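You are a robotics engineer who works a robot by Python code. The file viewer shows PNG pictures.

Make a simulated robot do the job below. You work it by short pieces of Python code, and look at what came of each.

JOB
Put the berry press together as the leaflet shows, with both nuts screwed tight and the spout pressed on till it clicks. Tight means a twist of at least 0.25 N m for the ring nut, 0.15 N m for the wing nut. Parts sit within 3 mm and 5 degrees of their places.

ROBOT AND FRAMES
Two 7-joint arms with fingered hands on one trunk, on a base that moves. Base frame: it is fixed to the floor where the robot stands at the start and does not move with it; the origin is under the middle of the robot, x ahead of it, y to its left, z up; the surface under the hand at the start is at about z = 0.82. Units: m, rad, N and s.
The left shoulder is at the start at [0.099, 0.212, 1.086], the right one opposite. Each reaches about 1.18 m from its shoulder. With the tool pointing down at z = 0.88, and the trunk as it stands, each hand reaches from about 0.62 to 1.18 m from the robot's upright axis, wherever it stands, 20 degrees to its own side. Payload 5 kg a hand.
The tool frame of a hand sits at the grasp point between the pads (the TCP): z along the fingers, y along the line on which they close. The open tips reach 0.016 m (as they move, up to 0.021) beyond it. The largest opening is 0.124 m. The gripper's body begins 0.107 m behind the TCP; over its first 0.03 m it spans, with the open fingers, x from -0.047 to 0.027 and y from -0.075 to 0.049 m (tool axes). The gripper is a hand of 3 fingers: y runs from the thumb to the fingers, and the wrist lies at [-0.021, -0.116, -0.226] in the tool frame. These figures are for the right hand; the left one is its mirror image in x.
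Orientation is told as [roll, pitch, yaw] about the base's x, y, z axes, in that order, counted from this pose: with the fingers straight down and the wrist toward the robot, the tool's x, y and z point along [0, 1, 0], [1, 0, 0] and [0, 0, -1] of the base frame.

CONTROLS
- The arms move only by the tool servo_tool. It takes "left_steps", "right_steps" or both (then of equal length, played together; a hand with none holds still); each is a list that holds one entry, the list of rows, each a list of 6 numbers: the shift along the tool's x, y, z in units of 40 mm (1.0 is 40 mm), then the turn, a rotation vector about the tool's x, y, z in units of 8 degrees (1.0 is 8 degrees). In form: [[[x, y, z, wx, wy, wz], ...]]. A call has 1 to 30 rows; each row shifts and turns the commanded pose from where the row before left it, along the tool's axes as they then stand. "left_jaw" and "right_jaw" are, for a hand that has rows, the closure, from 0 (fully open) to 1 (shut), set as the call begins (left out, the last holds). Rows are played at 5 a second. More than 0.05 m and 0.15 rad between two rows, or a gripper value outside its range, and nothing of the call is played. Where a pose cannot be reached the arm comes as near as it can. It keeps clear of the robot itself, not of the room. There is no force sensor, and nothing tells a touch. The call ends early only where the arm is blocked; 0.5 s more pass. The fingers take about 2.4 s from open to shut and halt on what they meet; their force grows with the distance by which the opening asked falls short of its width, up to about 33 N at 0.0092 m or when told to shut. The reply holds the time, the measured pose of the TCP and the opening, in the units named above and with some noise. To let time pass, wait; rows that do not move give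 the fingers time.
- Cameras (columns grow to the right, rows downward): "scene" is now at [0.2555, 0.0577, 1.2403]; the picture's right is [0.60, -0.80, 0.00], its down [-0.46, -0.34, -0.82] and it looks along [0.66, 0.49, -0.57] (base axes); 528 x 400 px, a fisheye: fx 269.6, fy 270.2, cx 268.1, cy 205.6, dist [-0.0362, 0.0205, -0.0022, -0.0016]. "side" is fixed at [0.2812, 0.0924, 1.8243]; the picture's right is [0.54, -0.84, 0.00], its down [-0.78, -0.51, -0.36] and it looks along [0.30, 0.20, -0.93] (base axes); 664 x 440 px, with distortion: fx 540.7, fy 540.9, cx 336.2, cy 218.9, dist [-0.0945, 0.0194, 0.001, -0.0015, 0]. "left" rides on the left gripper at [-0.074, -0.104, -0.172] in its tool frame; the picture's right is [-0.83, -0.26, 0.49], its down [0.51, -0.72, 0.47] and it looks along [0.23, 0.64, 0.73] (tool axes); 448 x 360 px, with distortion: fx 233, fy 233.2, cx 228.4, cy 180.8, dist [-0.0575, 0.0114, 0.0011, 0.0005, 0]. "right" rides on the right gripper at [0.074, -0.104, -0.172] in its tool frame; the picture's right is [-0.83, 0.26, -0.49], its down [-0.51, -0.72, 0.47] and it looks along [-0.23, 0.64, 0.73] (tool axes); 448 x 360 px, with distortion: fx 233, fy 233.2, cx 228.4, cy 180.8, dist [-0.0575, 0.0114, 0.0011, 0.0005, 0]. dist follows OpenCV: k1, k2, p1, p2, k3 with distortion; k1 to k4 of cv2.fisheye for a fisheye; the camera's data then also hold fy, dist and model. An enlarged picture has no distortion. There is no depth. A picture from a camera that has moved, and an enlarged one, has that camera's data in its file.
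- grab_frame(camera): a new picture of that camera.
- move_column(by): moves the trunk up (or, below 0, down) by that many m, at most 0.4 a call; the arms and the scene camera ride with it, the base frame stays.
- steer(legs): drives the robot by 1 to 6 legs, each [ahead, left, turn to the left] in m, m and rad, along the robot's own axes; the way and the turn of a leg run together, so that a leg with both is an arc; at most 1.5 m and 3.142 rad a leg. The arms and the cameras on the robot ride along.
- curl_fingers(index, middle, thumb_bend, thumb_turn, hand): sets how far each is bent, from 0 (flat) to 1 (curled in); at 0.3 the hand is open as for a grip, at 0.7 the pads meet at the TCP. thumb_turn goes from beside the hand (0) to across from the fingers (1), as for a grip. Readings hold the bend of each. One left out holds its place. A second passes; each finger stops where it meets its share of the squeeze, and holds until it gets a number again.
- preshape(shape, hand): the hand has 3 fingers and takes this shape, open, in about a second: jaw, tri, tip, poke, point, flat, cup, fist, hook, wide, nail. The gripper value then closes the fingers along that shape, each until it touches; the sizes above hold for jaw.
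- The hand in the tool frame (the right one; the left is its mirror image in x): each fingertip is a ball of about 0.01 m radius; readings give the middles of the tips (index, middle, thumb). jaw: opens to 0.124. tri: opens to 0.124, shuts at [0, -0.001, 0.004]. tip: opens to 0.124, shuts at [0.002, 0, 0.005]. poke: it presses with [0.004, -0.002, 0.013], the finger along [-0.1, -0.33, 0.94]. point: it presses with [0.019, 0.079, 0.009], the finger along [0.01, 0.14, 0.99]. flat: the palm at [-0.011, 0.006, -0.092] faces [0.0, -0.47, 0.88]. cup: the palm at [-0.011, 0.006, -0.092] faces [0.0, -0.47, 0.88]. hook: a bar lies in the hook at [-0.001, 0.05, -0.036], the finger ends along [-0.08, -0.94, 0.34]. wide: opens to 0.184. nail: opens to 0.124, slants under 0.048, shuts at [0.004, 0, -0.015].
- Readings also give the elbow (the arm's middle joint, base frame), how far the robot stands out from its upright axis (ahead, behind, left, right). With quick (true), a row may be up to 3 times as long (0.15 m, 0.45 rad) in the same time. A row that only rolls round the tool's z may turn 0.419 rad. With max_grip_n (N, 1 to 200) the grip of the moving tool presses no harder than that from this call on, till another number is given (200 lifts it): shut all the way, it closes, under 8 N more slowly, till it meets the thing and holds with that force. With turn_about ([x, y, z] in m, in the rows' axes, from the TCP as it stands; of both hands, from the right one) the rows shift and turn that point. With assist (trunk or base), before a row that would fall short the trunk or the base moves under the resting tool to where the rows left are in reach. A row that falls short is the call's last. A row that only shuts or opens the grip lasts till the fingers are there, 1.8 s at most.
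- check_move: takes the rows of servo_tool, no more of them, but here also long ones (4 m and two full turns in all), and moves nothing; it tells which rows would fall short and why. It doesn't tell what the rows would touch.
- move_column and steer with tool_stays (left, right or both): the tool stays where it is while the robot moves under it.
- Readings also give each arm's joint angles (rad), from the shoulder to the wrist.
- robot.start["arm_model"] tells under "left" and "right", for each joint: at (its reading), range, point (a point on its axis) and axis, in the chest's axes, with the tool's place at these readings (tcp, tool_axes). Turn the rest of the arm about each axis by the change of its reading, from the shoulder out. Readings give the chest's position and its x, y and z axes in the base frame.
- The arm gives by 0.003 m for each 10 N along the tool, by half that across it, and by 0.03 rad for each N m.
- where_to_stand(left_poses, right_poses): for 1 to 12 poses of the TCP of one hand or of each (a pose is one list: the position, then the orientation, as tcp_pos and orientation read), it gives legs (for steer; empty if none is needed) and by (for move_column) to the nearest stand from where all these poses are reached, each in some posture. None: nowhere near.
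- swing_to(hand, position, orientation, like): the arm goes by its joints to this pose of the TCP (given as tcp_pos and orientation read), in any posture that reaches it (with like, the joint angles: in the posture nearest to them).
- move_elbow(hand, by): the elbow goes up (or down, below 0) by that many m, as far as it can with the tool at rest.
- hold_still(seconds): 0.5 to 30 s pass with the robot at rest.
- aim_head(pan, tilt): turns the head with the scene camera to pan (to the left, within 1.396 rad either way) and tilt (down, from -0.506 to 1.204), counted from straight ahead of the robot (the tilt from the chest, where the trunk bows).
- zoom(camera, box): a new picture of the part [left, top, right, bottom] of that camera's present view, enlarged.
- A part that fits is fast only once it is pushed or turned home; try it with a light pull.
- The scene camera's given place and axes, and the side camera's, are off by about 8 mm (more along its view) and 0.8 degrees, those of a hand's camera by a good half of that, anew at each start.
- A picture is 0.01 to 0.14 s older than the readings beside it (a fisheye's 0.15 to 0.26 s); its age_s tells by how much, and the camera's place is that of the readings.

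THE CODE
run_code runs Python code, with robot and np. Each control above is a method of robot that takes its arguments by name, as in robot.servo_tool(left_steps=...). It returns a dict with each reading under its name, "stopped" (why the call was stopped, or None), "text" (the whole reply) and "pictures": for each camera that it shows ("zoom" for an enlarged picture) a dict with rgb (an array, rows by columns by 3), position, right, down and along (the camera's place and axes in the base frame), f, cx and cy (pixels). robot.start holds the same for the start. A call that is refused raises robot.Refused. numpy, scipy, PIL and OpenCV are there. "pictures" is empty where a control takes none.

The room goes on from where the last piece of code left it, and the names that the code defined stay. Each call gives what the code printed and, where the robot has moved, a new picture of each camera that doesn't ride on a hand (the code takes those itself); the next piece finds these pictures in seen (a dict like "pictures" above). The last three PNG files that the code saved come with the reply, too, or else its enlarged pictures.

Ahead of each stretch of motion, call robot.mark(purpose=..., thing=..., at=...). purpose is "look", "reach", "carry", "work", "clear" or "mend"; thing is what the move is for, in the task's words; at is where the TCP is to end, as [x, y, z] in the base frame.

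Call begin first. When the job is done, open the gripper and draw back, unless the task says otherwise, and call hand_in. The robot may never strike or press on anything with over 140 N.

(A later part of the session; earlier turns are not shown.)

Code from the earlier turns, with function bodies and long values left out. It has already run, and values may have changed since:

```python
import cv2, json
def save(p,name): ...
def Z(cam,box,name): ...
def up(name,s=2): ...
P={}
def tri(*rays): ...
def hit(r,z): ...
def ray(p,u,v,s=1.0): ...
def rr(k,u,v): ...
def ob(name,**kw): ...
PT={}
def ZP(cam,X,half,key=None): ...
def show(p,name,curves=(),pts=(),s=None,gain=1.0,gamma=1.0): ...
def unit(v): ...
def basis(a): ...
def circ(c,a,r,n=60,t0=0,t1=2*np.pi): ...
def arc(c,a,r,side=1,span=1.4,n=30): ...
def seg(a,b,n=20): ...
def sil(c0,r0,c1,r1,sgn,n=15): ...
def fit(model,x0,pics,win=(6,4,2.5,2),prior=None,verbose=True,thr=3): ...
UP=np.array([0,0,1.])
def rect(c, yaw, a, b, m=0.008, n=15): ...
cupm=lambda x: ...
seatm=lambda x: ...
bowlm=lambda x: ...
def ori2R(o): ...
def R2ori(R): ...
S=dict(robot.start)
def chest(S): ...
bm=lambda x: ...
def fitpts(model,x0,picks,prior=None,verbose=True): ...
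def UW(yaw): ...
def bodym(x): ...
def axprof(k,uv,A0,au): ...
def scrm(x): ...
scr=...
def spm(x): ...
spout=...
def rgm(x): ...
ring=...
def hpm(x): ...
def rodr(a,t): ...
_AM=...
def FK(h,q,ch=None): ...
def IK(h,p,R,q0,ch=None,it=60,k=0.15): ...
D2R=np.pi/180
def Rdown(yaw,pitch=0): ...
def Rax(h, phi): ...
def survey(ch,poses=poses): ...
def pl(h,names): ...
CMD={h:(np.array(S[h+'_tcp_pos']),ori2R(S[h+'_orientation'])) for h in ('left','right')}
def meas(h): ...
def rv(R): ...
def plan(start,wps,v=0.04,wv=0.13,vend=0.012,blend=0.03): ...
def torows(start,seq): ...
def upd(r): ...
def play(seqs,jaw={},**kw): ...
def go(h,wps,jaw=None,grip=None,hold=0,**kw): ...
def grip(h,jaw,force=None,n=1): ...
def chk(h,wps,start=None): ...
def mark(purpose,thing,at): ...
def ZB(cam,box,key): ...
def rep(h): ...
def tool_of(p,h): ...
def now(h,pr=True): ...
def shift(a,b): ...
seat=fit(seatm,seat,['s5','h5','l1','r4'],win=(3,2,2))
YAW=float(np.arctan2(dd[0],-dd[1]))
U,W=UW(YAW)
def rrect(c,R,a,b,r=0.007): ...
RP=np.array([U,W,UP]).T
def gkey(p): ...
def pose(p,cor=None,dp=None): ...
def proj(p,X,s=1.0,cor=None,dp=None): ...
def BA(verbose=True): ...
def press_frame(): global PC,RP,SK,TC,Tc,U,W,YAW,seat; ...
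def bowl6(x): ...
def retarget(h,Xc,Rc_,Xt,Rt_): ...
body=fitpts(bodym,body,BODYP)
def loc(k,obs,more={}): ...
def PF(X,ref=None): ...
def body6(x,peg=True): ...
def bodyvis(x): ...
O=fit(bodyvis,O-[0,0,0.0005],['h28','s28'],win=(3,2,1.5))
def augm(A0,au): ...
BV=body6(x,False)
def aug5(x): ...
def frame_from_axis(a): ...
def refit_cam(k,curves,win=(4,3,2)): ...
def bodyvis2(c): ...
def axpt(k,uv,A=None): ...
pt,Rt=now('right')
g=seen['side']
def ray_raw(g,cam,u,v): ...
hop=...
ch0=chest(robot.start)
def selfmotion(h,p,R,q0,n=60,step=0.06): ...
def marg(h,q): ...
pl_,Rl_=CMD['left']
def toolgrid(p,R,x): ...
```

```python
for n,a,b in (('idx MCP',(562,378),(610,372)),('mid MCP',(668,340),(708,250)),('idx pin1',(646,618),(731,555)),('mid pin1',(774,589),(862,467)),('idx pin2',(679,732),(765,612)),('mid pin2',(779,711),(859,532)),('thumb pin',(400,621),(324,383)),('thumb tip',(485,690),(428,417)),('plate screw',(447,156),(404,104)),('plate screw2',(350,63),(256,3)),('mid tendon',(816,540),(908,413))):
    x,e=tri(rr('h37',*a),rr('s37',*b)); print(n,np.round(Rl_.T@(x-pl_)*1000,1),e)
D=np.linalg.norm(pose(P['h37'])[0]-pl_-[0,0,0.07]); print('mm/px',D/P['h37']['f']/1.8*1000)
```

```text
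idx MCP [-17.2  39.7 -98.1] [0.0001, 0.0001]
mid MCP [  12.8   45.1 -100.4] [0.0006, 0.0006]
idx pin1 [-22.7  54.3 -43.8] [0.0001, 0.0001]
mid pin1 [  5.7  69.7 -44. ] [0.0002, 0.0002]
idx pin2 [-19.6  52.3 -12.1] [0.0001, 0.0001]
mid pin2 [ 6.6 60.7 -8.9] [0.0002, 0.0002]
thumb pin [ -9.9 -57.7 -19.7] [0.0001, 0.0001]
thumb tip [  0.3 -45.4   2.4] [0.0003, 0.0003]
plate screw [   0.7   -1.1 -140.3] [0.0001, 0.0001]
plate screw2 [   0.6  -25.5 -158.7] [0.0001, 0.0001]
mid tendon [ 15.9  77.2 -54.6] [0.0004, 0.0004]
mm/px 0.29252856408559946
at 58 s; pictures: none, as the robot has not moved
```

```python
pb_,Rb_=tool_of(P['l25'],'left')[0]*0+np.array([0.6625,0.403,0.9702]),Rdown(YAW-0.018)
for n,a,b in (('idx pin1',(741,193),(1000,240)),('idx pin2',(703,372),(909,438)),('thumb pin',(425,505),(280,411)),('thumb j',(408,282),(180,40))):
    x,e=tri(rr('h27',*a),rr('r27',*b)); print(n,np.round(Rb_.T@(x-pb_)*1000,1),e)
def hand_spheres(h,yt):
    # right-hand coordinates; yt = fingertip centre distance from the middle
    f=lambda a:np.interp(yt,[0.01,0.0275,0.045,0.072],a)
    idx=[(0.017,0.040,-0.098,0.015),(0.012,f([0.045,0.050,0.0545,0.057]),-0.044,0.0135),(0.010,f([0.027,0.040,0.0523,0.067]),-0.012,0.012),(0.009,yt,0.005,0.010)]
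    mid=[(-0.013,0.045,-0.100,0.015),(-0.016,f([0.058,0.064,0.070,0.077]),-0.044,0.0135),(-0.016,f([0.033,0.047,0.061,0.078]),-0.009,0.012),(-0.016,yt,0.005,0.010)]
    th=[(0,-0.040,-0.115,0.019),(0,-f([0.040,0.046,0.052,0.058]),-0.078,0.020),(0,-f([0.040,0.048,0.056,0.062]),-0.050,0.016),(0,-f([0.030,0.044,0.058,0.066]),-0.020,0.0135),(0,-yt,0.004,0.012)]
    palm=[[(x,0.030,-0.105,0.017),(x-0.003,-0.005,-0.125,0.018),(x*0.8-0.012,-0.05,-0.150,0.018)] for x in(0.016,-0.002,-0.020)]
    wr=[(-0.021,-0.072,-0.168,0.037),(-0.021,-0.116,-0.226,0.058)]; cam=[(0.0,-0.08,-0.175,0.012),(0.074,-0.108,-0.178,0.02)]
    out=[];lab=[]
    for nm,ch in [('idx',idx),('mid',mid),('thumb',th),('wrist',wr),('cam',cam)]+[('palm',p) for p in palm]:
        ch=np.array(ch)
        for j,(a,b) in enumerate(zip(ch[:-1],ch[1:])):
            s=np.linspace(a,b,5); out+=list(s); lab+=[nm+str(j)]*5
    out=np.array(out)
    if h=='left': out[:,0]*=-1
    return out,lab
def arm_spheres(pts):
    w,e,s=pts[5],pts[3],pts[1]; d=unit(e-w); L=np.linalg.norm(e-w)
    T=np.linspace(0.04,L,14); r=np.interp(T,[0.04,0.09,0.13,0.18,0.24,0.28,0.37,0.40,L],[0.05,0.05,0.068,0.074,0.066,0.045,0.052,0.07,0.075])
    return np.c_[w+T[:,None]*d,r],['fore%.2f'%t for t in T]
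def sbox(X,lo,hi):
    lo=np.array(lo);hi=np.array(hi); q=np.abs(X-(lo+hi)/2)-(hi-lo)/2; return np.linalg.norm(np.maximum(q,0),axis=1)+np.minimum(q.max(1),0)
def scyl(X,ax,c,r,lo,hi):
    o=[i for i in range(3) if i!=ax]; q=np.c_[np.linalg.norm(X[:,o]-np.array(c),axis=1)-r,np.abs(X[:,ax]-(lo+hi)/2)-(hi-lo)/2]; return np.linalg.norm(np.maximum(q,0),axis=1)+np.minimum(q.max(1),0)
def uw(X): return (RP.T@(np.r_[X[0],X[1],0]-np.r_[O[:2],0]))[:2]
ZO=O[2]
spout=fitpts(spm,spout+[-0.005,0.002,0.003,0,0,0],{'s9':[(110,236),(25,320),(197,322),(112,406),(100,420),(45,393)],'h9':[(65,234),(12,275),(134,295),(85,338),(62,400),(22,375),(97,380)],'r7':[(330,92),(268,135),(402,160),(350,196),(264,218),(315,254)]})
RINGP={'s9':[(980,251),(867,360),(995,490),(902,365),(980,288),(997,457),(843,380),(975,510)],'s3':[(649,595),(629,590)],'h9':[(665,306),(611,355),(760,476),(816,435),(640,358),(750,448),(783,422),(675,329),(590,372),(745,509),(650,470)]}
ring=fitpts(rgm,ring+[-0.005,0.003,0.003,0,0,0,0],RINGP)
SCRP={'h8':[(685,110),(648,133),(721,135),(684,157),(615,350),(753,352),(685,393),(645,210),(631,320),(725,210),(738,320)],'s8':[(680,15),(784,17),(732,67),(633,152),(832,155),(732,247)],'l1':[(1000,368),(934,410),(1003,452),(819,615),(945,692),(1056,620),(908,490),(855,580)],'l22':[(835,323),(782,358),(873,346),(820,381),(750,520),(900,515),(825,567)]}
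scr=fitpts(scrm,scr+np.r_[-0.004,0,0.005,np.zeros(5)],SCRP)
OBST={'table':lambda X:sbox(X,[-0.46,-0.256,0.75],[0.53,0.4,0.822]),'mat':lambda X:sbox(X,[-0.165,-0.24,0.8],[0.51,0.1,0.830]),'base':lambda X:sbox(X,[-0.056,-0.066,0.8],[0.237,0.066,0.841]),
 'post':lambda X:sbox(X,[-0.019,-0.022,0.8],[0.019,0.022,0.945]),'barrel':lambda X:scyl(X,0,(0,ZO),0.0235,-0.037,0.048),'neck':lambda X:scyl(X,2,(0,0),0.02,ZO,ZO+0.0502),'boss':lambda X:scyl(X,0,(0,ZO),0.0111,-0.05,0),
 'bowl':lambda X:np.maximum(sbox(X,[0.042,-0.042,0.8],[0.135,0.042,0.8815]),-sbox(X,[0.045,-0.039,0.845],[0.132,0.039,1.5])),'cup':lambda X:scyl(X,2,uw(seat),0.0295,0.8,0.9115),
 'hopper':lambda X:scyl(X,2,uw(hop),0.058,0.8,0.925),'ringnut':lambda X:scyl(X,2,uw(ring),0.03,0.8,0.851),'spout':lambda X:scyl(X,2,uw(spout),0.02,0.8,0.876),'wing':lambda X:scyl(X,2,uw(PT['wing']),0.021,0.8,0.853),
 'knob':lambda X:scyl(X,2,uw(PT['knobtop']),0.012,0.8,0.911),'screen0':lambda X:scyl(X,2,uw(scr),0.015,0.8,0.927),'block':lambda X:scyl(X,2,uw(body),0.03,0.8,0.868),
 'auger':lambda X:scyl(X,0,(0,ZO),0.013,0.048,0.124),'cloth':lambda X:sbox(X,[-0.42,-0.26,0.8],[-0.18,-0.03,0.865]),
 'shelf':lambda X:sbox(X,[-0.47,0.08,0.945],[-0.33,0.23,0.965]),'mill':lambda X:sbox(X,[-0.47,0.085,1.04],[-0.32,0.23,1.32]),'wall':lambda X:X[:,0]+0.455,
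 'leaflet':lambda X:np.maximum((0.123+(X[:,2]-0.827)*0.59-X[:,1])*0.86,np.maximum(X[:,2]-1.085,np.maximum(0.055-X[:,0],X[:,0]-0.49)))}
def clear(h,p,R,yt,q=None,skip=(),top=3):
    sp,lab=hand_spheres(h,yt); X=p+sp[:,:3]@R.T; r=sp[:,3]
    if q is not None:
        a,l2=arm_spheres(FK(h,q,ch0)[2]); X=np.r_[X,a[:,:3]]; r=np.r_[r,a[:,3]]; lab=lab+l2
    X=(X-np.r_[O[:2],0])@RP; res=[]
    for n,f in OBST.items():
        if n in skip: continue
        d=f(X)-r; j=d.argmin(); res.append((round(float(d[j])*1000),n,lab[j]))
    return sorted(res)[:top]
def Rtilt(h,phi,al=0,pitch=0):
    return Rax(h,phi)@rodr(np.array([0,1.,0]),(-al if h=='right' else al)*D2R)@rodr(np.array([1.,0,0]),pitch*D2R)
print(PF(O+Rtilt('right',0,25)@[0,0,-0.1]))
for al in (0,10):
  for phi in (0,10,20,30):
    print('screen',al,phi,[clear('right',O+U*u_,Rtilt('right',phi,al),0.026,skip=('auger','screen0'),top=1) for u_ in (0.19,0.15,0.105)])
```

```text
idx pin1 [-23.5  42.1 -40.7] [0.0005, 0.0005]
idx pin2 [-20.2  34.  -10.8] [0.0004, 0.0004]
thumb pin [-12.8 -44.9 -20.4] [0.0004, 0.0004]
thumb j [-16.2 -51.6 -61.3] [0.0012, 0.0012]
fitpts [0.5005 0.1296 0.8764 0.0198 0.0448 0.0144] res [ 1.1 -0.5  1.2 -0.6  0.7  1.5 -1.3 -0.4  0.3 -1.2 -0.6 -0.4 -0.2 -0.7 -0.5  0.6 -0.2  0.3 -1.3]
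fitpts [ 0.608  -0.0498  0.85    0.0285  0.0201  0.0174  0.0298] res [ 1.1 -0.9 -1.5 -0.  -1.1  1.4 -0.3  0.6 -0.2 -1.2  0.6  1.3  0.1  0.   0.6 -0.4 -0.2  0.2 -0.6  1.  -0.8]
fitpts [0.556  0.273  0.927  0.0111 0.0907 0.0234 0.0106 0.0179] res [-1.7 -0.5  0.6  1.   1.1  0.  -0.6  1.6  1.1 -2.9 -0.6 -1.1  1.5 -0.2  0.7 -2.7  0.1 -0.6  0.1 -0.9  1.7 -0.1 -1.1 -3.1 -0.8  1.4  0.7  0.6 -1.2  2.2 -0.1
 -0.7]
[90.6  0.  42.3]
screen 0 0 [[(19, 'hopper', 'wrist0')], [(32, 'hopper', 'wrist0')], [(19, 'cup', 'palm0')]]
screen 0 10 [[(24, 'cup', 'mid2')], [(25, 'cup', 'mid1')], [(16, 'cup', 'palm0')]]
screen 0 20 [[(17, 'cup', 'mid1')], [(15, 'cup', 'mid1')], [(11, 'cup', 'palm0')]]
screen 0 30 [[(9, 'cup', 'mid1')], [(6, 'cup', 'mid1')], [(6, 'cup', 'mid0')]]
screen 10 0 [[(30, 'cup', 'mid2')], [(32, 'cup', 'mid2')], [(39, 'cup', 'palm0')]]
screen 10 10 [[(24, 'cup', 'mid2')], [(26, 'cup', 'mid2')], [(34, 'cup', 'palm0')]]
screen 10 20 [[(18, 'cup', 'mid2')], [(18, 'cup', 'mid1')], [(27, 'cup', 'mid0')]]
screen 10 30 [[(11, 'cup', 'mid1')], [(10, 'cup', 'mid1')], [(18, 'cup', 'mid0')]]
at 58 s; pictures: none, as the robot has not moved
```

```python
def sim(h,seq,q,k=0.03):
    out=[]
    for p,R in seq: q,e,m,pts=IK(h,p,R,q,ch0,it=10,k=k); out.append((q,e,m,pts))
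    return out
def simrep(h,wps,yt,skip=(),q=None,start=None,k=0.03,every=2,**kw):
    seq=plan(start or CMD[h],wps,**kw); o=sim(h,seq,S[h+'_joint angles'] if q is None else q,k)
    for i,((p,R),(q,e,m,pts)) in enumerate(zip(seq,o)):
        if i%every==0 or i==len(seq)-1: print(i,PF(p),'e%.3f m%.2f'%(e,m),'elb',np.round(pts[3],2),clear(h,p,R,yt,q,skip,2))
    return o[-1][0]
Rs=Rdown(YAW+25*D2R); ps=np.array([scr[0],scr[1],scr[2]-0.040])-Rs@np.array([-0.0025,-0.001,0])
pa,Ra=CMD['right']; pa=pa+U*0.005
wp=[(pa+U*0.004+[0,0,0.045],Ra),(ps+[0,0,0.115],Rs),(ps+[0,0,0.06],Rs),(ps,Rs)]
q1=simrep('right',wp,0.038,start=(pa,Ra),blend=0.02)
mark('clear','auger',wp[0][0])
go('right',[(pa,Ra)],v=0.003,vend=0.003)
grip('right',0.56)
mark('reach','screen',ps)
go('right',wp[:3],blend=0.02)
```

```text
0 [79.  -1.8 26.6] e0.000 m0.37 elb [ 0.57 -0.16  1.19] [(18, 'auger', 'mid2'), (20, 'barrel', 'idx2')]
2 [ 91.6 -53.4  43.6] e0.000 m0.45 elb [ 0.57 -0.2   1.2 ] [(18, 'auger', 'mid2'), (25, 'barrel', 'idx2')]
4 [ 105.2 -119.9   33.3] e0.000 m0.53 elb [ 0.57 -0.24  1.19] [(51, 'auger', 'mid1'), (59, 'screen0', 'thumb3')]
6 [ 106.9 -128.2  -38.3] e0.000 m0.50 elb [ 0.57 -0.24  1.15] [(10, 'screen0', 'thumb3'), (34, 'auger', 'mid0')]
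8 [ 106.9 -128.2  -80.7] e0.000 m0.49 elb [ 0.58 -0.24  1.12] [(10, 'screen0', 'thumb3'), (21, 'bowl', 'mid1')]
right t 58.4 tcp [0.6748 0.3289 0.9734] err mm [0.9 0.3 0.7] rot deg [-0.02 -0.14  0.34] w 0.016 q [2.386, -0.031, -1.532, 1.618, 1.115, -1.518, 1.529] elbow [0.5664, -0.1615, 1.1787] chest [0.0821, 0.0006, 1.103] [-0.0034, -0.0048, 0.0] stopped None
right t 60.0 tcp [0.674  0.3292 0.973 ] err mm [0.1 0.6 0.3] rot deg [ 0.1  -0.18  0.05] w 0.0544 q [2.386, -0.031, -1.532, 1.62, 1.115, -1.518, 1.532] elbow [0.5668, -0.1592, 1.1821] chest [0.082, 0.0008, 1.1031] [-0.0034, -0.0049, 0.0] stopped None
tips [[0.0075, 0.0368, 0.0046], [-0.0158, 0.0369, 0.0052], [-0.0009, -0.0375, 0.0035]] [0.53, 0.52, 0.54, 1.0]
right t 62.1 tcp [0.5555 0.2763 0.9473] err mm [0.1 0.7 0.3] rot deg [-0.17 -0.05 -0.13] w 0.0548 q [2.339, 0.133, -1.508, 2.004, 1.112, -1.396, 1.304] elbow [0.5724, -0.2427, 1.1593] chest [0.082, 0.0005, 1.1026] [-0.0034, -0.0049, 0.0] stopped None
at 62 s; pictures: scene, side
```

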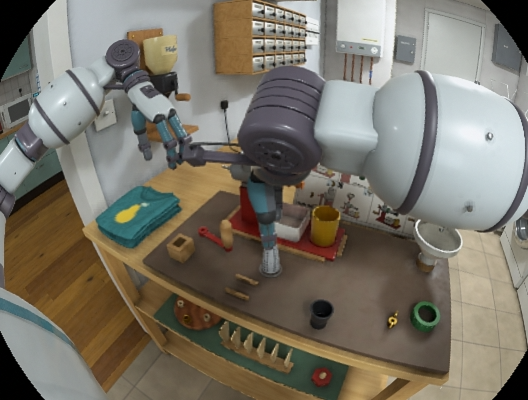

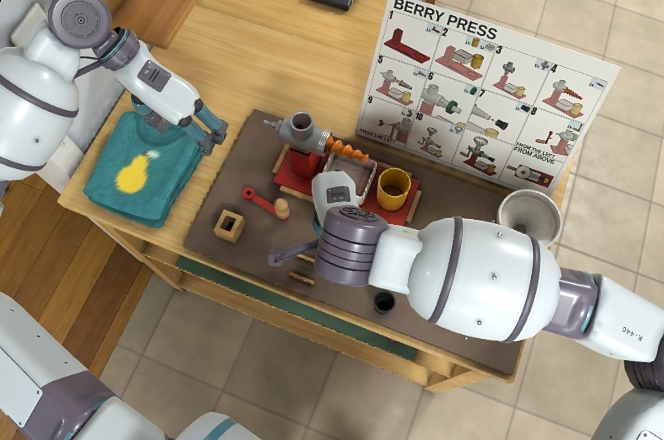

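```python
now('right'); ZP('side',O+U*0.0,0.075,'s38'); ZB('right',[100,110,340,303],'r38'); ZP('right',O+U*0.02,0.11,'r39')
show('s38','a.png',augm(O-U*0.0775,U)); show('r38','b.png',scrm(scr)); show('r39','c.png',gamma=0.9)
```

```text
now right [0.5533 0.2758 0.9463] err mm [-2.   0.3 -0.7] rot deg [ 0.02 -0.1  -0.22]
at 62 s; pictures: a.png, b.png, c.png
```

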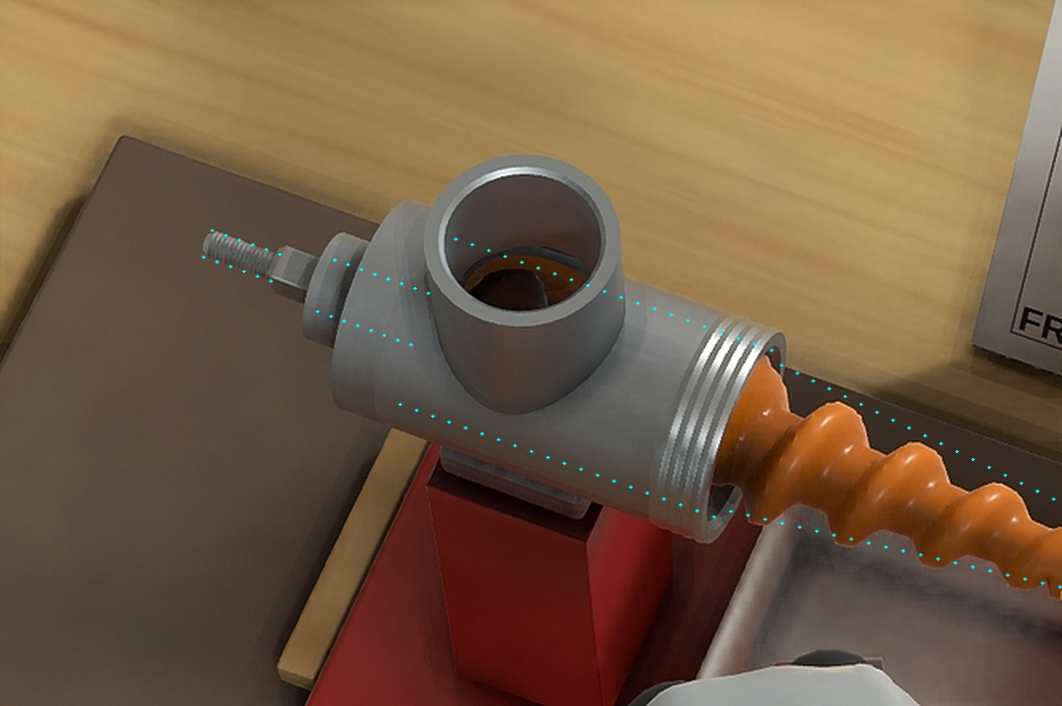

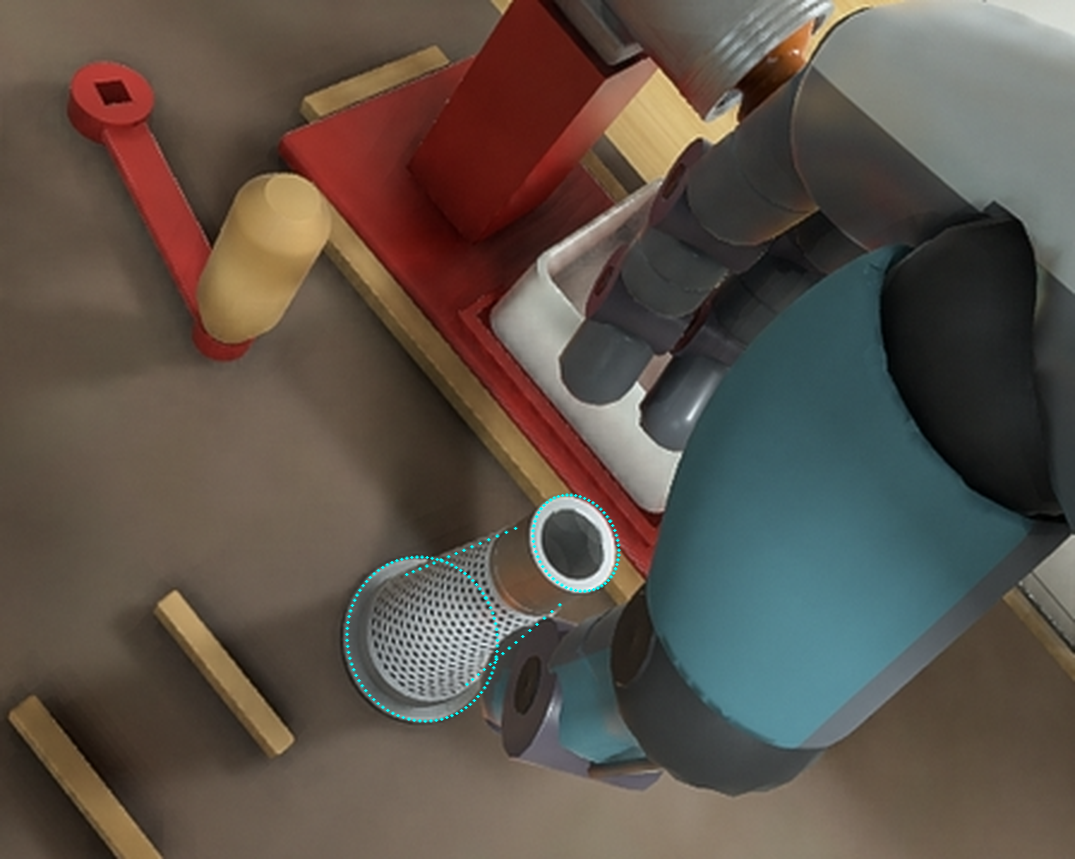

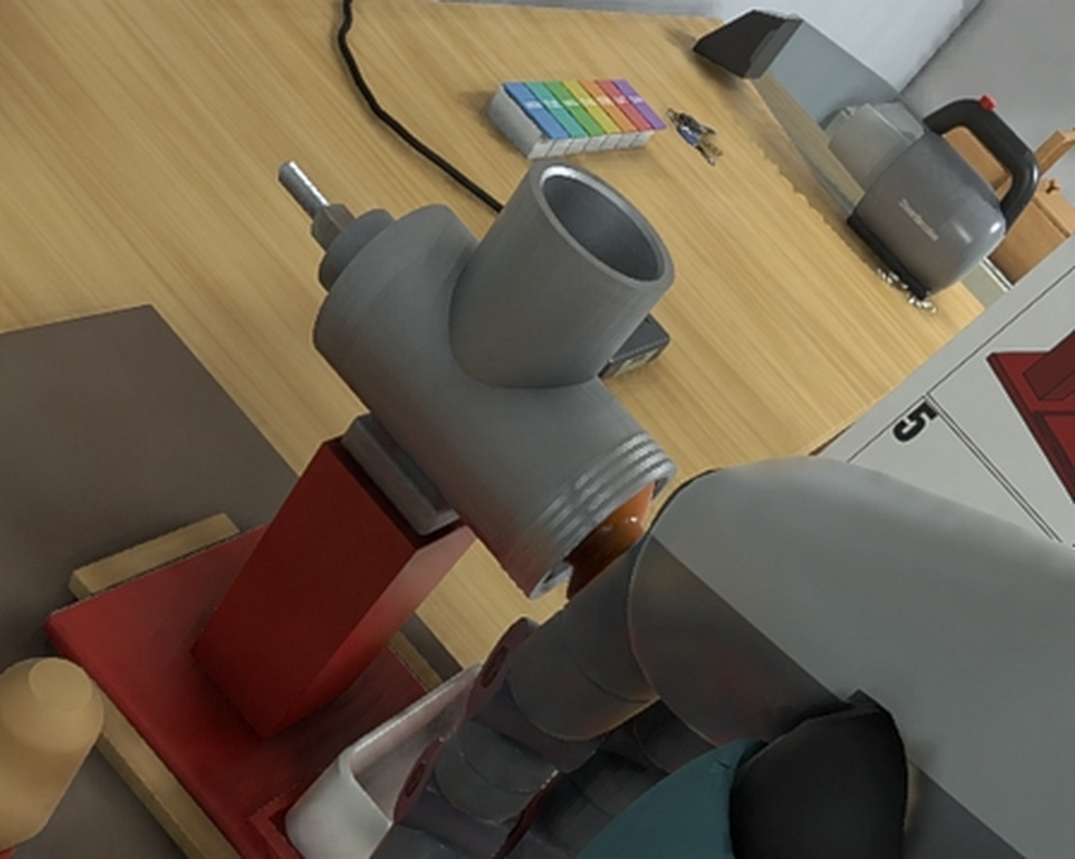

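```python
ch0=(np.array([0.082,0,1.1027]),chest(S)[1])
go('right',[(ps,Rs)],v=0.02,vend=0.006)
grip('right',1.0,18)
ZB('right',[100,110,340,303],'r40'); show('r40','a.png',scrm(scr))
Rx20=Rax('right',22)
pA=O+U*0.195+Rx20@np.array([0.0025,0.001,0])
wp=[(ps+[0,0,0.05],Rs),(O+U*0.20-W*0.085+[0,0,0.035],Rtilt('right',24,30)),(pA+U*0.008+[0,0,0.01],Rx20),(pA,Rx20),(pA-U*0.087,Rx20)]
for k in (0.0,0.03): q2=simrep('right',wp,0.023,skip=('screen0','auger'),k=k,every=3); print(q2)
```

```text
right t 63.3 tcp [0.5544 0.2773 0.8863] err mm [-1.   1.7 -0.7] rot deg [-0.22 -0.09 -0.24] w 0.0548 q [2.276, 0.131, -1.587, 2.018, 1.009, -1.36, 1.344] elbow [0.5742, -0.2408, 1.1236] chest [0.0819, 0.0008, 1.1029] [-0.0034, -0.0049, 0.0] stopped None
right t 65.2 tcp [0.5545 0.2774 0.8863] err mm [-0.9  1.8 -0.7] rot deg [-0.17 -0.05 -0.24] w 0.0227 q [2.276, 0.131, -1.587, 2.018, 1.011, -1.358, 1.344] elbow [0.5742, -0.2408, 1.1236] chest [0.0821, 0.0008, 1.1028] [-0.0034, -0.0049, 0.0] stopped None
tips [[0.009, 0.0179, 0.0049], [-0.016, 0.02, 0.0049], [0.0004, -0.0221, 0.0031]] [0.65, 0.63, 0.62, 1.0]
0 [ 106.9 -128.2  -59.3] e0.000 m0.50 elb [ 0.57 -0.24  1.14] [(42, 'bowl', 'mid1'), (50, 'barrel', 'mid0')]
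3 [ 129.9 -117.6  -14.5] e0.000 m0.49 elb [ 0.57 -0.3   1.12] [(58, 'cup', 'mid1'), (67, 'bowl', 'mid2')]
6 [ 157.3 -104.8    4.9] e0.000 m0.47 elb [ 0.55 -0.36  1.07] [(49, 'cup', 'mid1'), (79, 'bowl', 'mid2')]
9 [184.8 -92.1  24.3] e0.000 m0.44 elb [ 0.53 -0.41  1.02] [(54, 'cup', 'mid1'), (99, 'bowl', 'mid2')]
12 [201.  -56.3  27.4] e0.000 m0.45 elb [ 0.5  -0.44  0.96] [(44, 'cup', 'mid1'), (88, 'hopper', 'palm0')]
15 [184.    1.6   4.4] e0.000 m0.55 elb [ 0.47 -0.41  0.86] [(19, 'cup', 'mid1'), (43, 'hopper', 'wrist0')]
18 [108.    1.9   1.9] e0.000 m0.60 elb [ 0.48 -0.34  0.84] [(13, 'cup', 'palm0'), (16, 'mat', 'fore0.23')]
[ 1.5805  0.334  -1.0804  1.9181  0.7739 -0.6533  2.1638]
0 [ 106.9 -128.2  -59.3] e0.000 m0.50 elb [ 0.57 -0.24  1.14] [(42, 'bowl', 'mid1'), (50, 'barrel', 'mid0')]
3 [ 129.9 -117.6  -14.5] e0.000 m0.49 elb [ 0.57 -0.3   1.12] [(58, 'cup', 'mid1'), (67, 'bowl', 'mid2')]
6 [ 157.3 -104.8    4.9] e0.000 m0.47 elb [ 0.55 -0.36  1.07] [(49, 'cup', 'mid1'), (79, 'bowl', 'mid2')]
9 [184.8 -92.1  24.3] e0.000 m0.44 elb [ 0.53 -0.41  1.02] [(54, 'cup', 'mid1'), (99, 'bowl', 'mid2')]
12 [201.  -56.3  27.4] e0.000 m0.45 elb [ 0.5  -0.44  0.95] [(44, 'cup', 'mid1'), (88, 'hopper', 'palm0')]
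15 [184.    1.6   4.4] e0.000 m0.55 elb [ 0.47 -0.41  0.86] [(19, 'cup', 'mid1'), (43, 'hopper', 'wrist0')]
18 [108.    1.9   1.9] e0.000 m0.60 elb [ 0.48 -0.34  0.84] [(13, 'cup', 'palm0'), (15, 'mat', 'fore0.23')]
[ 1.5766  0.3321 -1.076   1.9181  0.7752 -0.6564  2.1586]
at 65 s; pictures: scene, side, a.png
```

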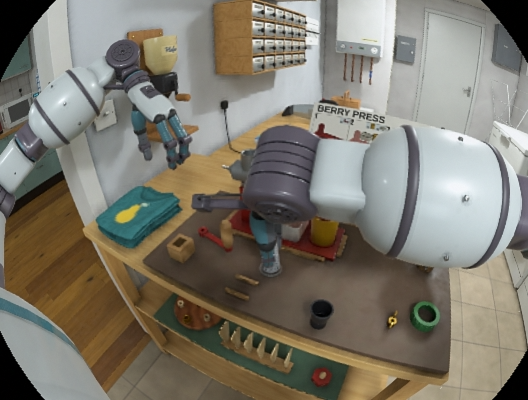

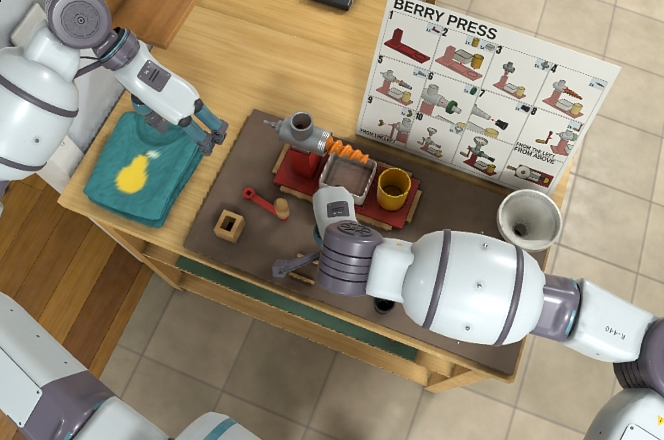

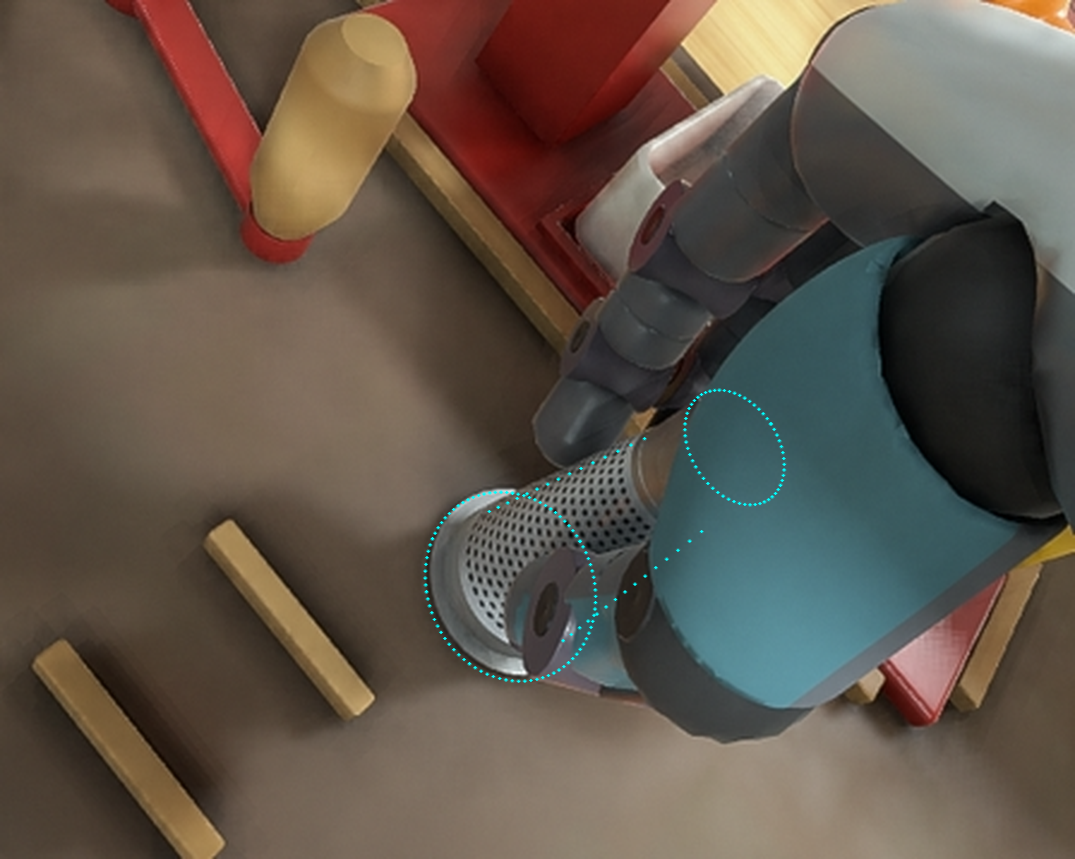

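```python
mark('carry','screen',pA-U*0.087)
go('right',wp[:4],vend=0.006,blend=0.025,hold=1)
print(clear('right',*CMD['right'],0.023,S['right_joint angles'],skip=('screen0','auger'),top=5))
```

```text
right t 69.0 tcp [0.7004 0.2139 0.9711] err mm [0.7 0.4 1.4] rot deg [-0.02 -0.12  0.25] w 0.0202 q [1.597, 0.51, -1.066, 1.967, 0.969, -0.576, 2.046] elbow [0.4661, -0.4181, 0.8603] chest [0.082, 0.001, 1.1033] [-0.0034, -0.0049, 0.0] stopped None
[(18, 'cup', 'mid1'), (38, 'hopper', 'wrist0'), (49, 'mat', 'fore0.16'), (50, 'table', 'fore0.20'), (56, 'ringnut', 'fore0.13')]
at 69 s; pictures: scene, side
```

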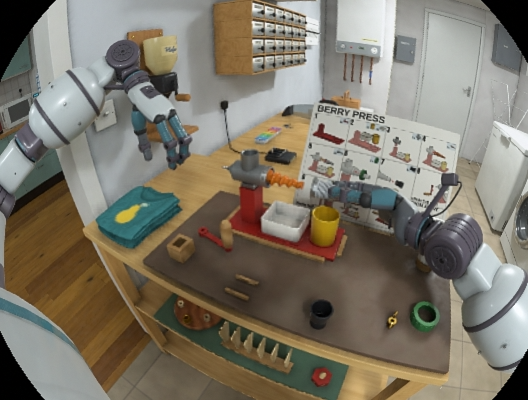

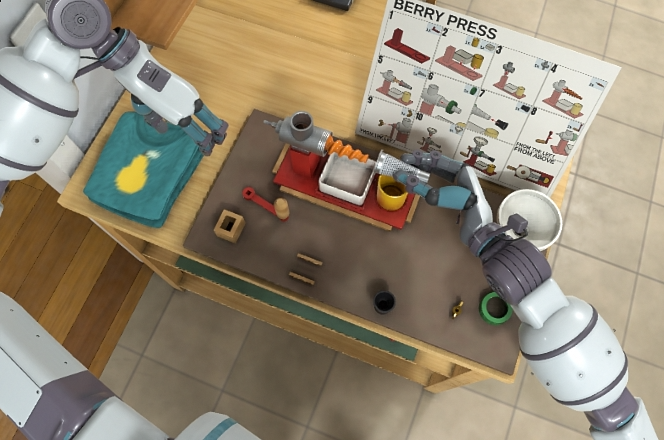

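```python
now('right')
def scr5(x):
    a=unit(U+W*x[3]+UP*x[4]); c=lambda s:x[:3]+a*s   # x[:3] = centre of the flange's inner face
    return [circ(c(0.003),a,0.0234,70),circ(c(0.0),a,0.0234,70),circ(c(0.0937),a,0.0111,40)]+[sil(c(0.008),0.0179,c(0.0727),0.0106,g) for g in(1,-1)]+[sil(c(0.074),0.0111,c(0.0937),0.0111,g,6) for g in(1,-1)]
x0=np.r_[O+U*0.1385,0,0]
ZP('scene',O+U*0.14,0.11,'h41'); ZP('side',O+U*0.16,0.066,'s41'); ZB('right',[100,110,340,303],'r41')
cv_=scr5(x0)+augm(O-U*0.0775,U)[6:]
show('h41','a.png',cv_); show('s41','b.png',cv_); show('r41','c.png',cv_+BV)
```

```text
now right [0.6999 0.2146 0.9718] err mm [0.2 1.2 2.1] rot deg [ 0.09 -0.07  0.05]
at 69 s; pictures: a.png, b.png, c.png
```

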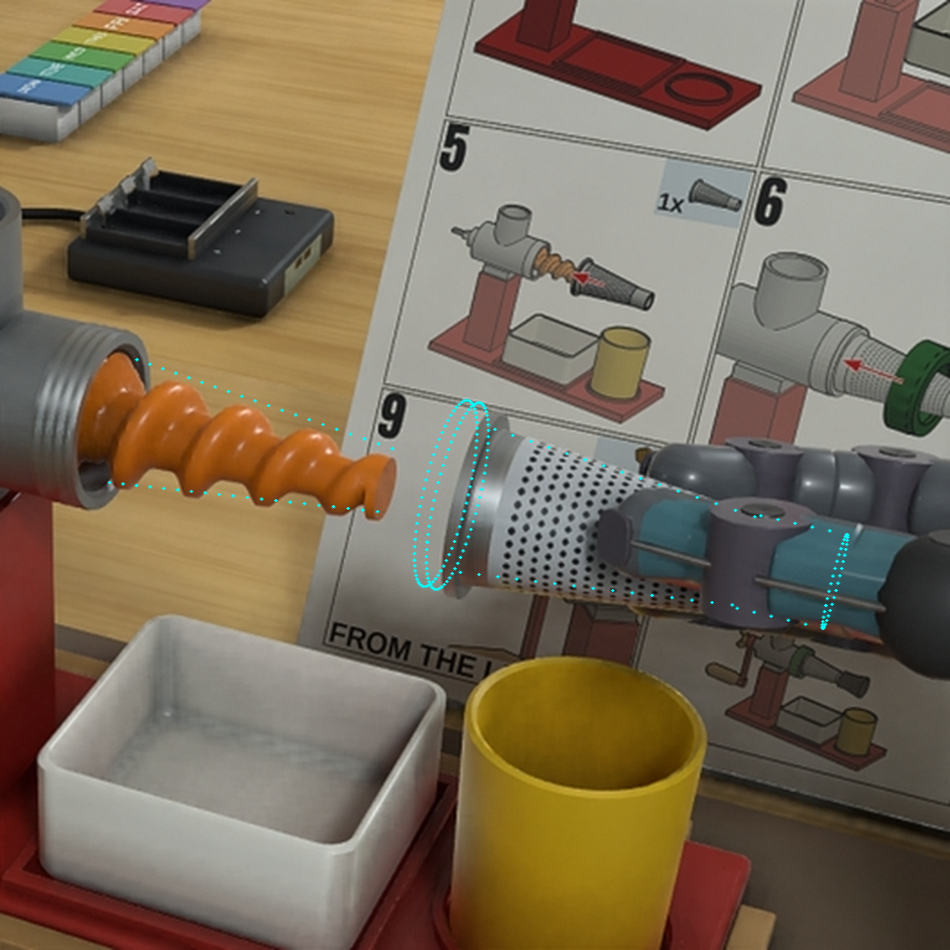

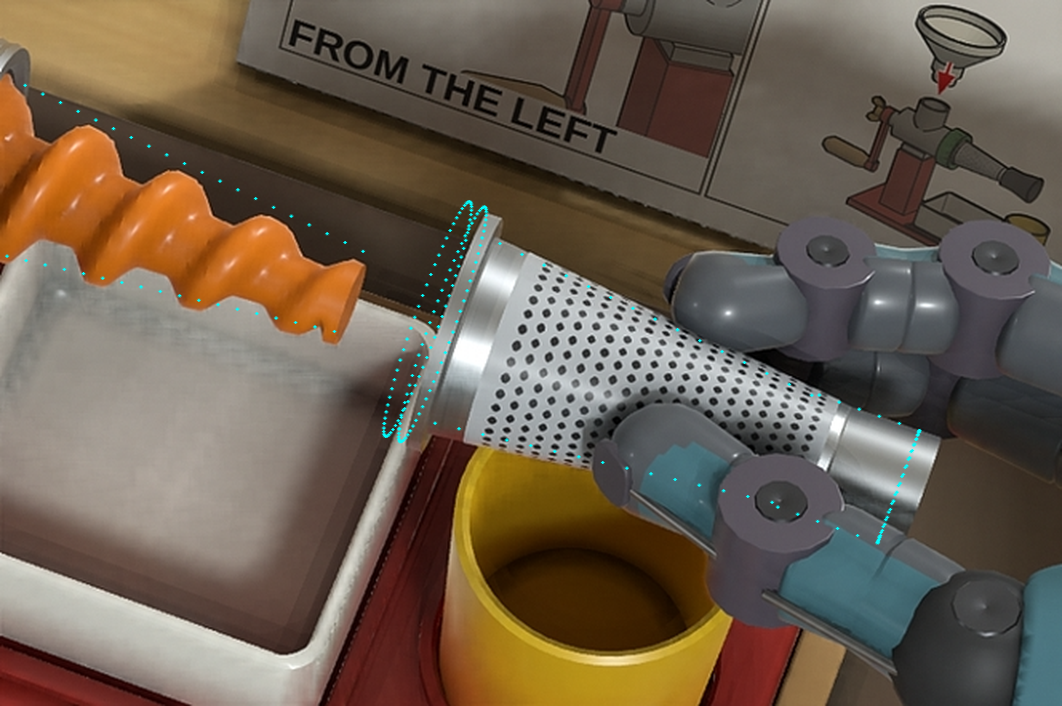

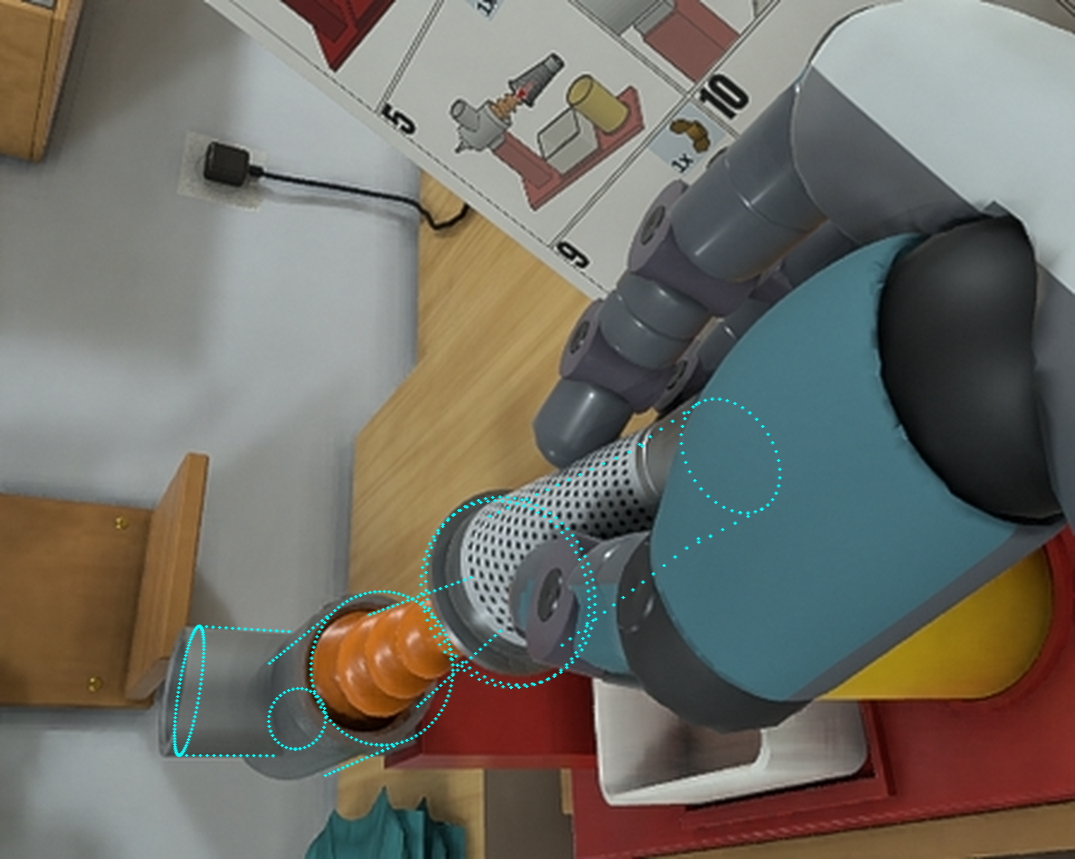

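```python
ZP('side',O+U*0.142,0.035,'s42'); ZP('scene',O+U*0.145,0.05,'h42')
show('s42','a.png',gamma=0.8); show('h42','b.png',gamma=0.8)
```

```text
at 69 s; pictures: a.png, b.png
```

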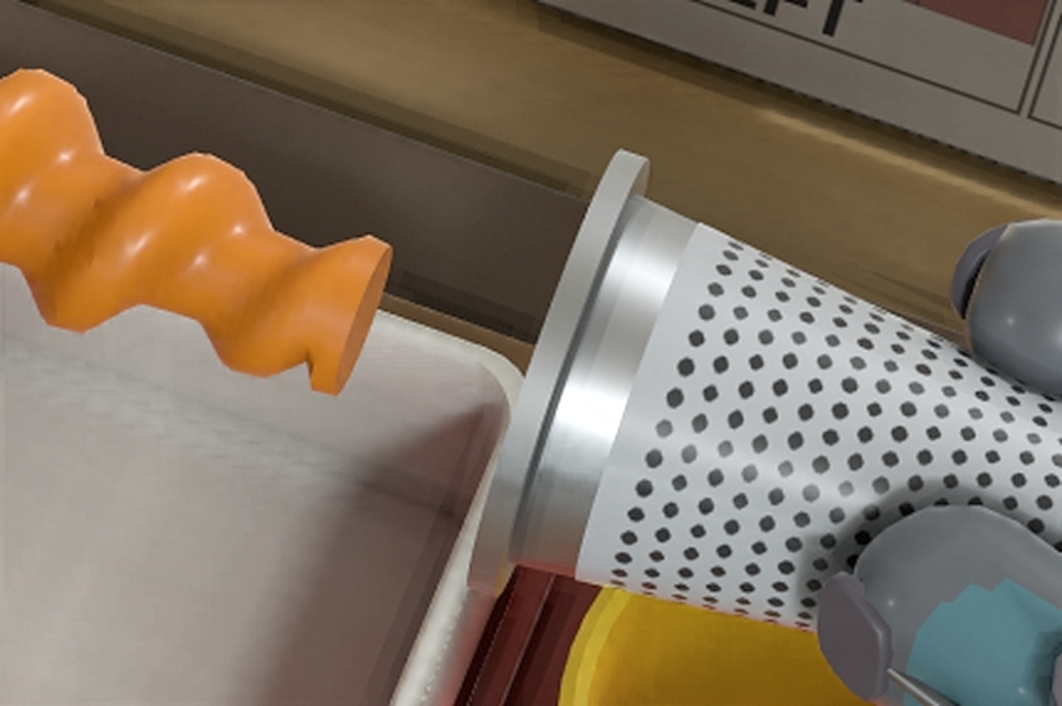

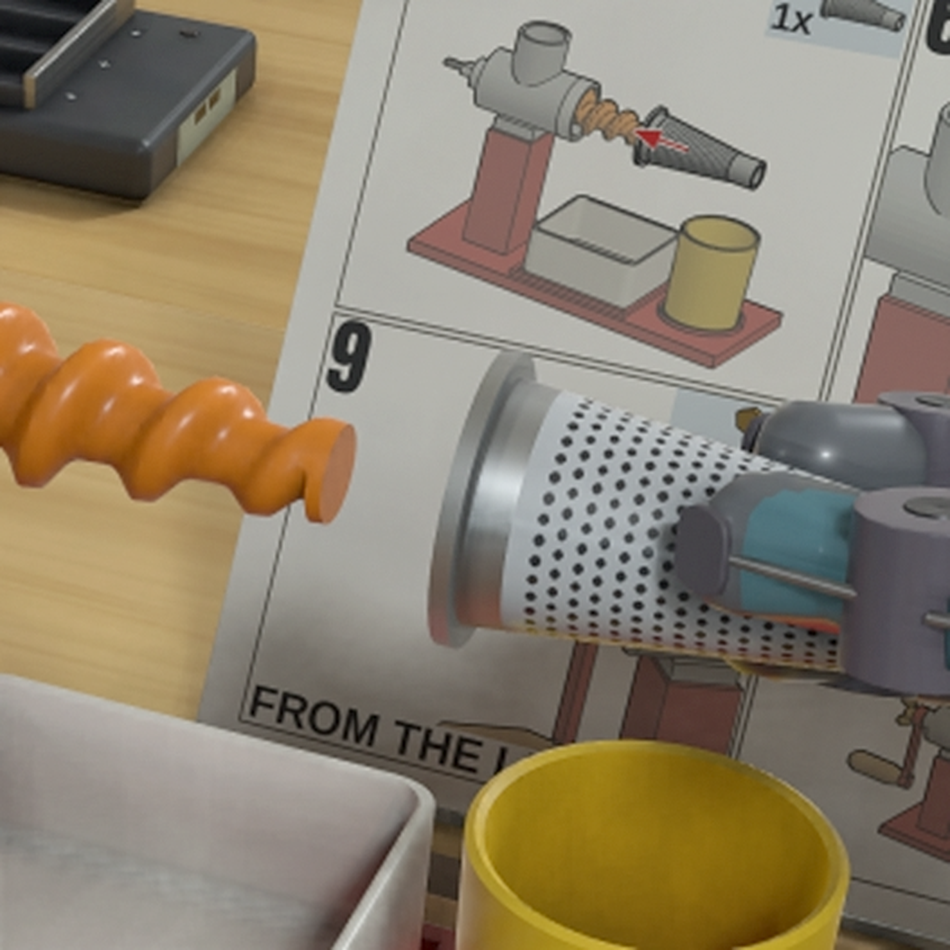

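```python
xs=fitpts(scr5,np.r_[O+U*0.143,0,0],{'s42':[(622,150),(648,160),(555,290),(510,420),(470,585),(700,225),(900,318),(580,580),(810,628)],
 'h42':[(515,352),(470,410),(432,560),(450,646),(575,395),(740,452),(500,628),(700,657)],'s41':[(860,410),(935,436),(925,490),(780,370)]})
print('flange',PF(xs[:3]),xs[3:]/D2R)
ae=tri(rr('s42',362,318),rr('h42',337,473)); print('auger end',PF(ae[0]),ae[1])
show('s41','a.png',scr5(xs)); show('h41','b.png',scr5(xs)+BV)
```

```text
fitpts [0.6881 0.2639 0.9663 0.008  0.0052] res [  1.2   2.4  -0.1  -1.1   0.1  -8.5 -10.2  11.4   7.8  -1.6   3.3   4.3  -1.6  -8.3  -5.4   6.   12.5   1.1   1.3   0.9  -6.4]
flange [143.3  -0.   -1.4] [0.4579 0.2967]
auger end [123.4  -1.6  -1.5] [0.0001, 0.0001]
at 69 s; pictures: a.png, b.png
```

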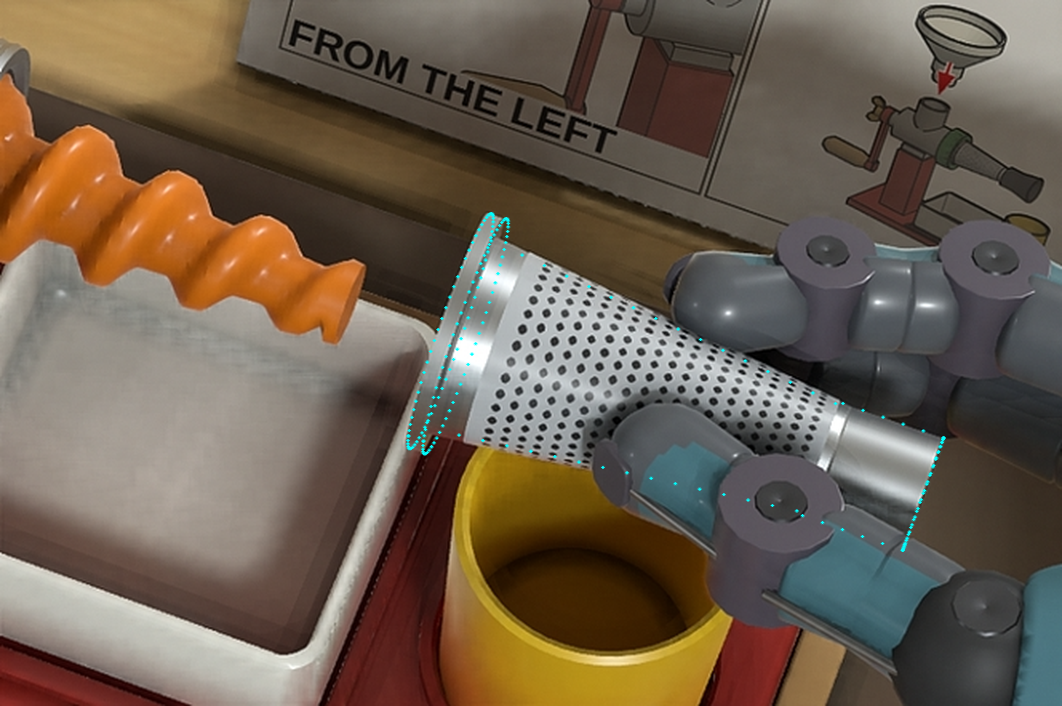

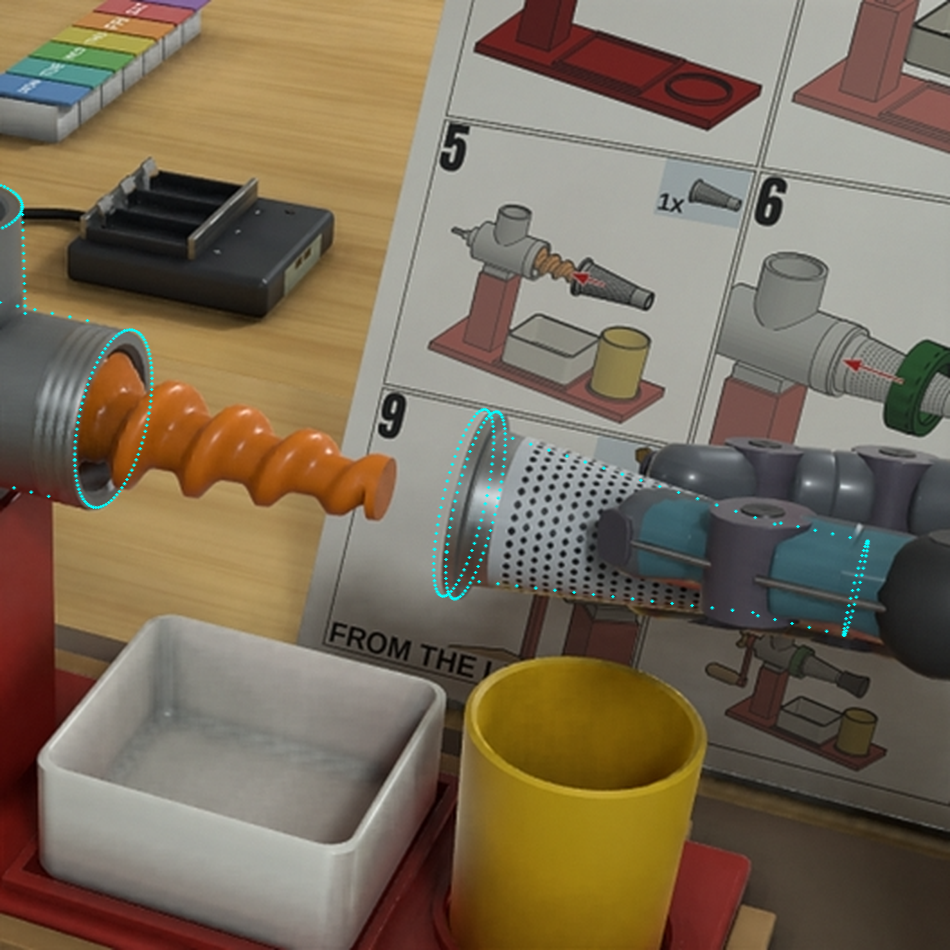

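```python
r=upd(robot.move_elbow(hand='right',by=0.06)); rep('right')
pa,Ra=retarget('right',xs[:3],frame_from_axis(unit(U+W*xs[3]+UP*xs[4])),O+U*0.125-W*0.0004-UP*0.0004,RP)
wp=[(pa,Ra),(pa-U*0.072,Ra)]
simrep('right',wp,0.022,skip=('screen0','auger'),every=4,v=0.012)
go('right',wp,v=0.012,vend=0.004,blend=0.01,hold=1)
```

```text
right t 69.9 tcp [0.7004 0.2137 0.9711] err mm [0.7 0.2 1.4] rot deg [ 0.03 -0.11  0.11] w 0.0202 q [1.758, 0.569, -1.258, 1.969, 0.887, -0.449, 2.25] elbow [0.4841, -0.4421, 0.9212] chest [0.082, 0.0013, 1.102] [-0.0034, -0.0049, 0.0] stopped None
0 [183.7   1.4   2.4] e0.000 m0.54 elb [ 0.49 -0.43  0.91] [(17, 'cup', 'mid1'), (42, 'hopper', 'wrist0')]
4 [138.6   1.1   2.7] e0.000 m0.57 elb [ 0.5  -0.39  0.89] [(16, 'cup', 'mid1'), (45, 'ringnut', 'fore0.16')]
7 [104.8   1.1   2.7] e0.000 m0.59 elb [ 0.5  -0.35  0.87] [(12, 'cup', 'palm0'), (30, 'ringnut', 'fore0.16')]
right t 71.9 tcp [0.682  0.3026 0.9722] err mm [-0.   0.7  1.8] rot deg [-0.09 -0.19  0.28] w 0.0197 q [1.698, 0.375, -1.215, 1.918, 0.7, -0.571, 2.346] elbow [0.5046, -0.3553, 0.8823] chest [0.081, 0.0001, 1.1019] [-0.0034, -0.0049, 0.0] stopped None
at 72 s; pictures: scene, side
```

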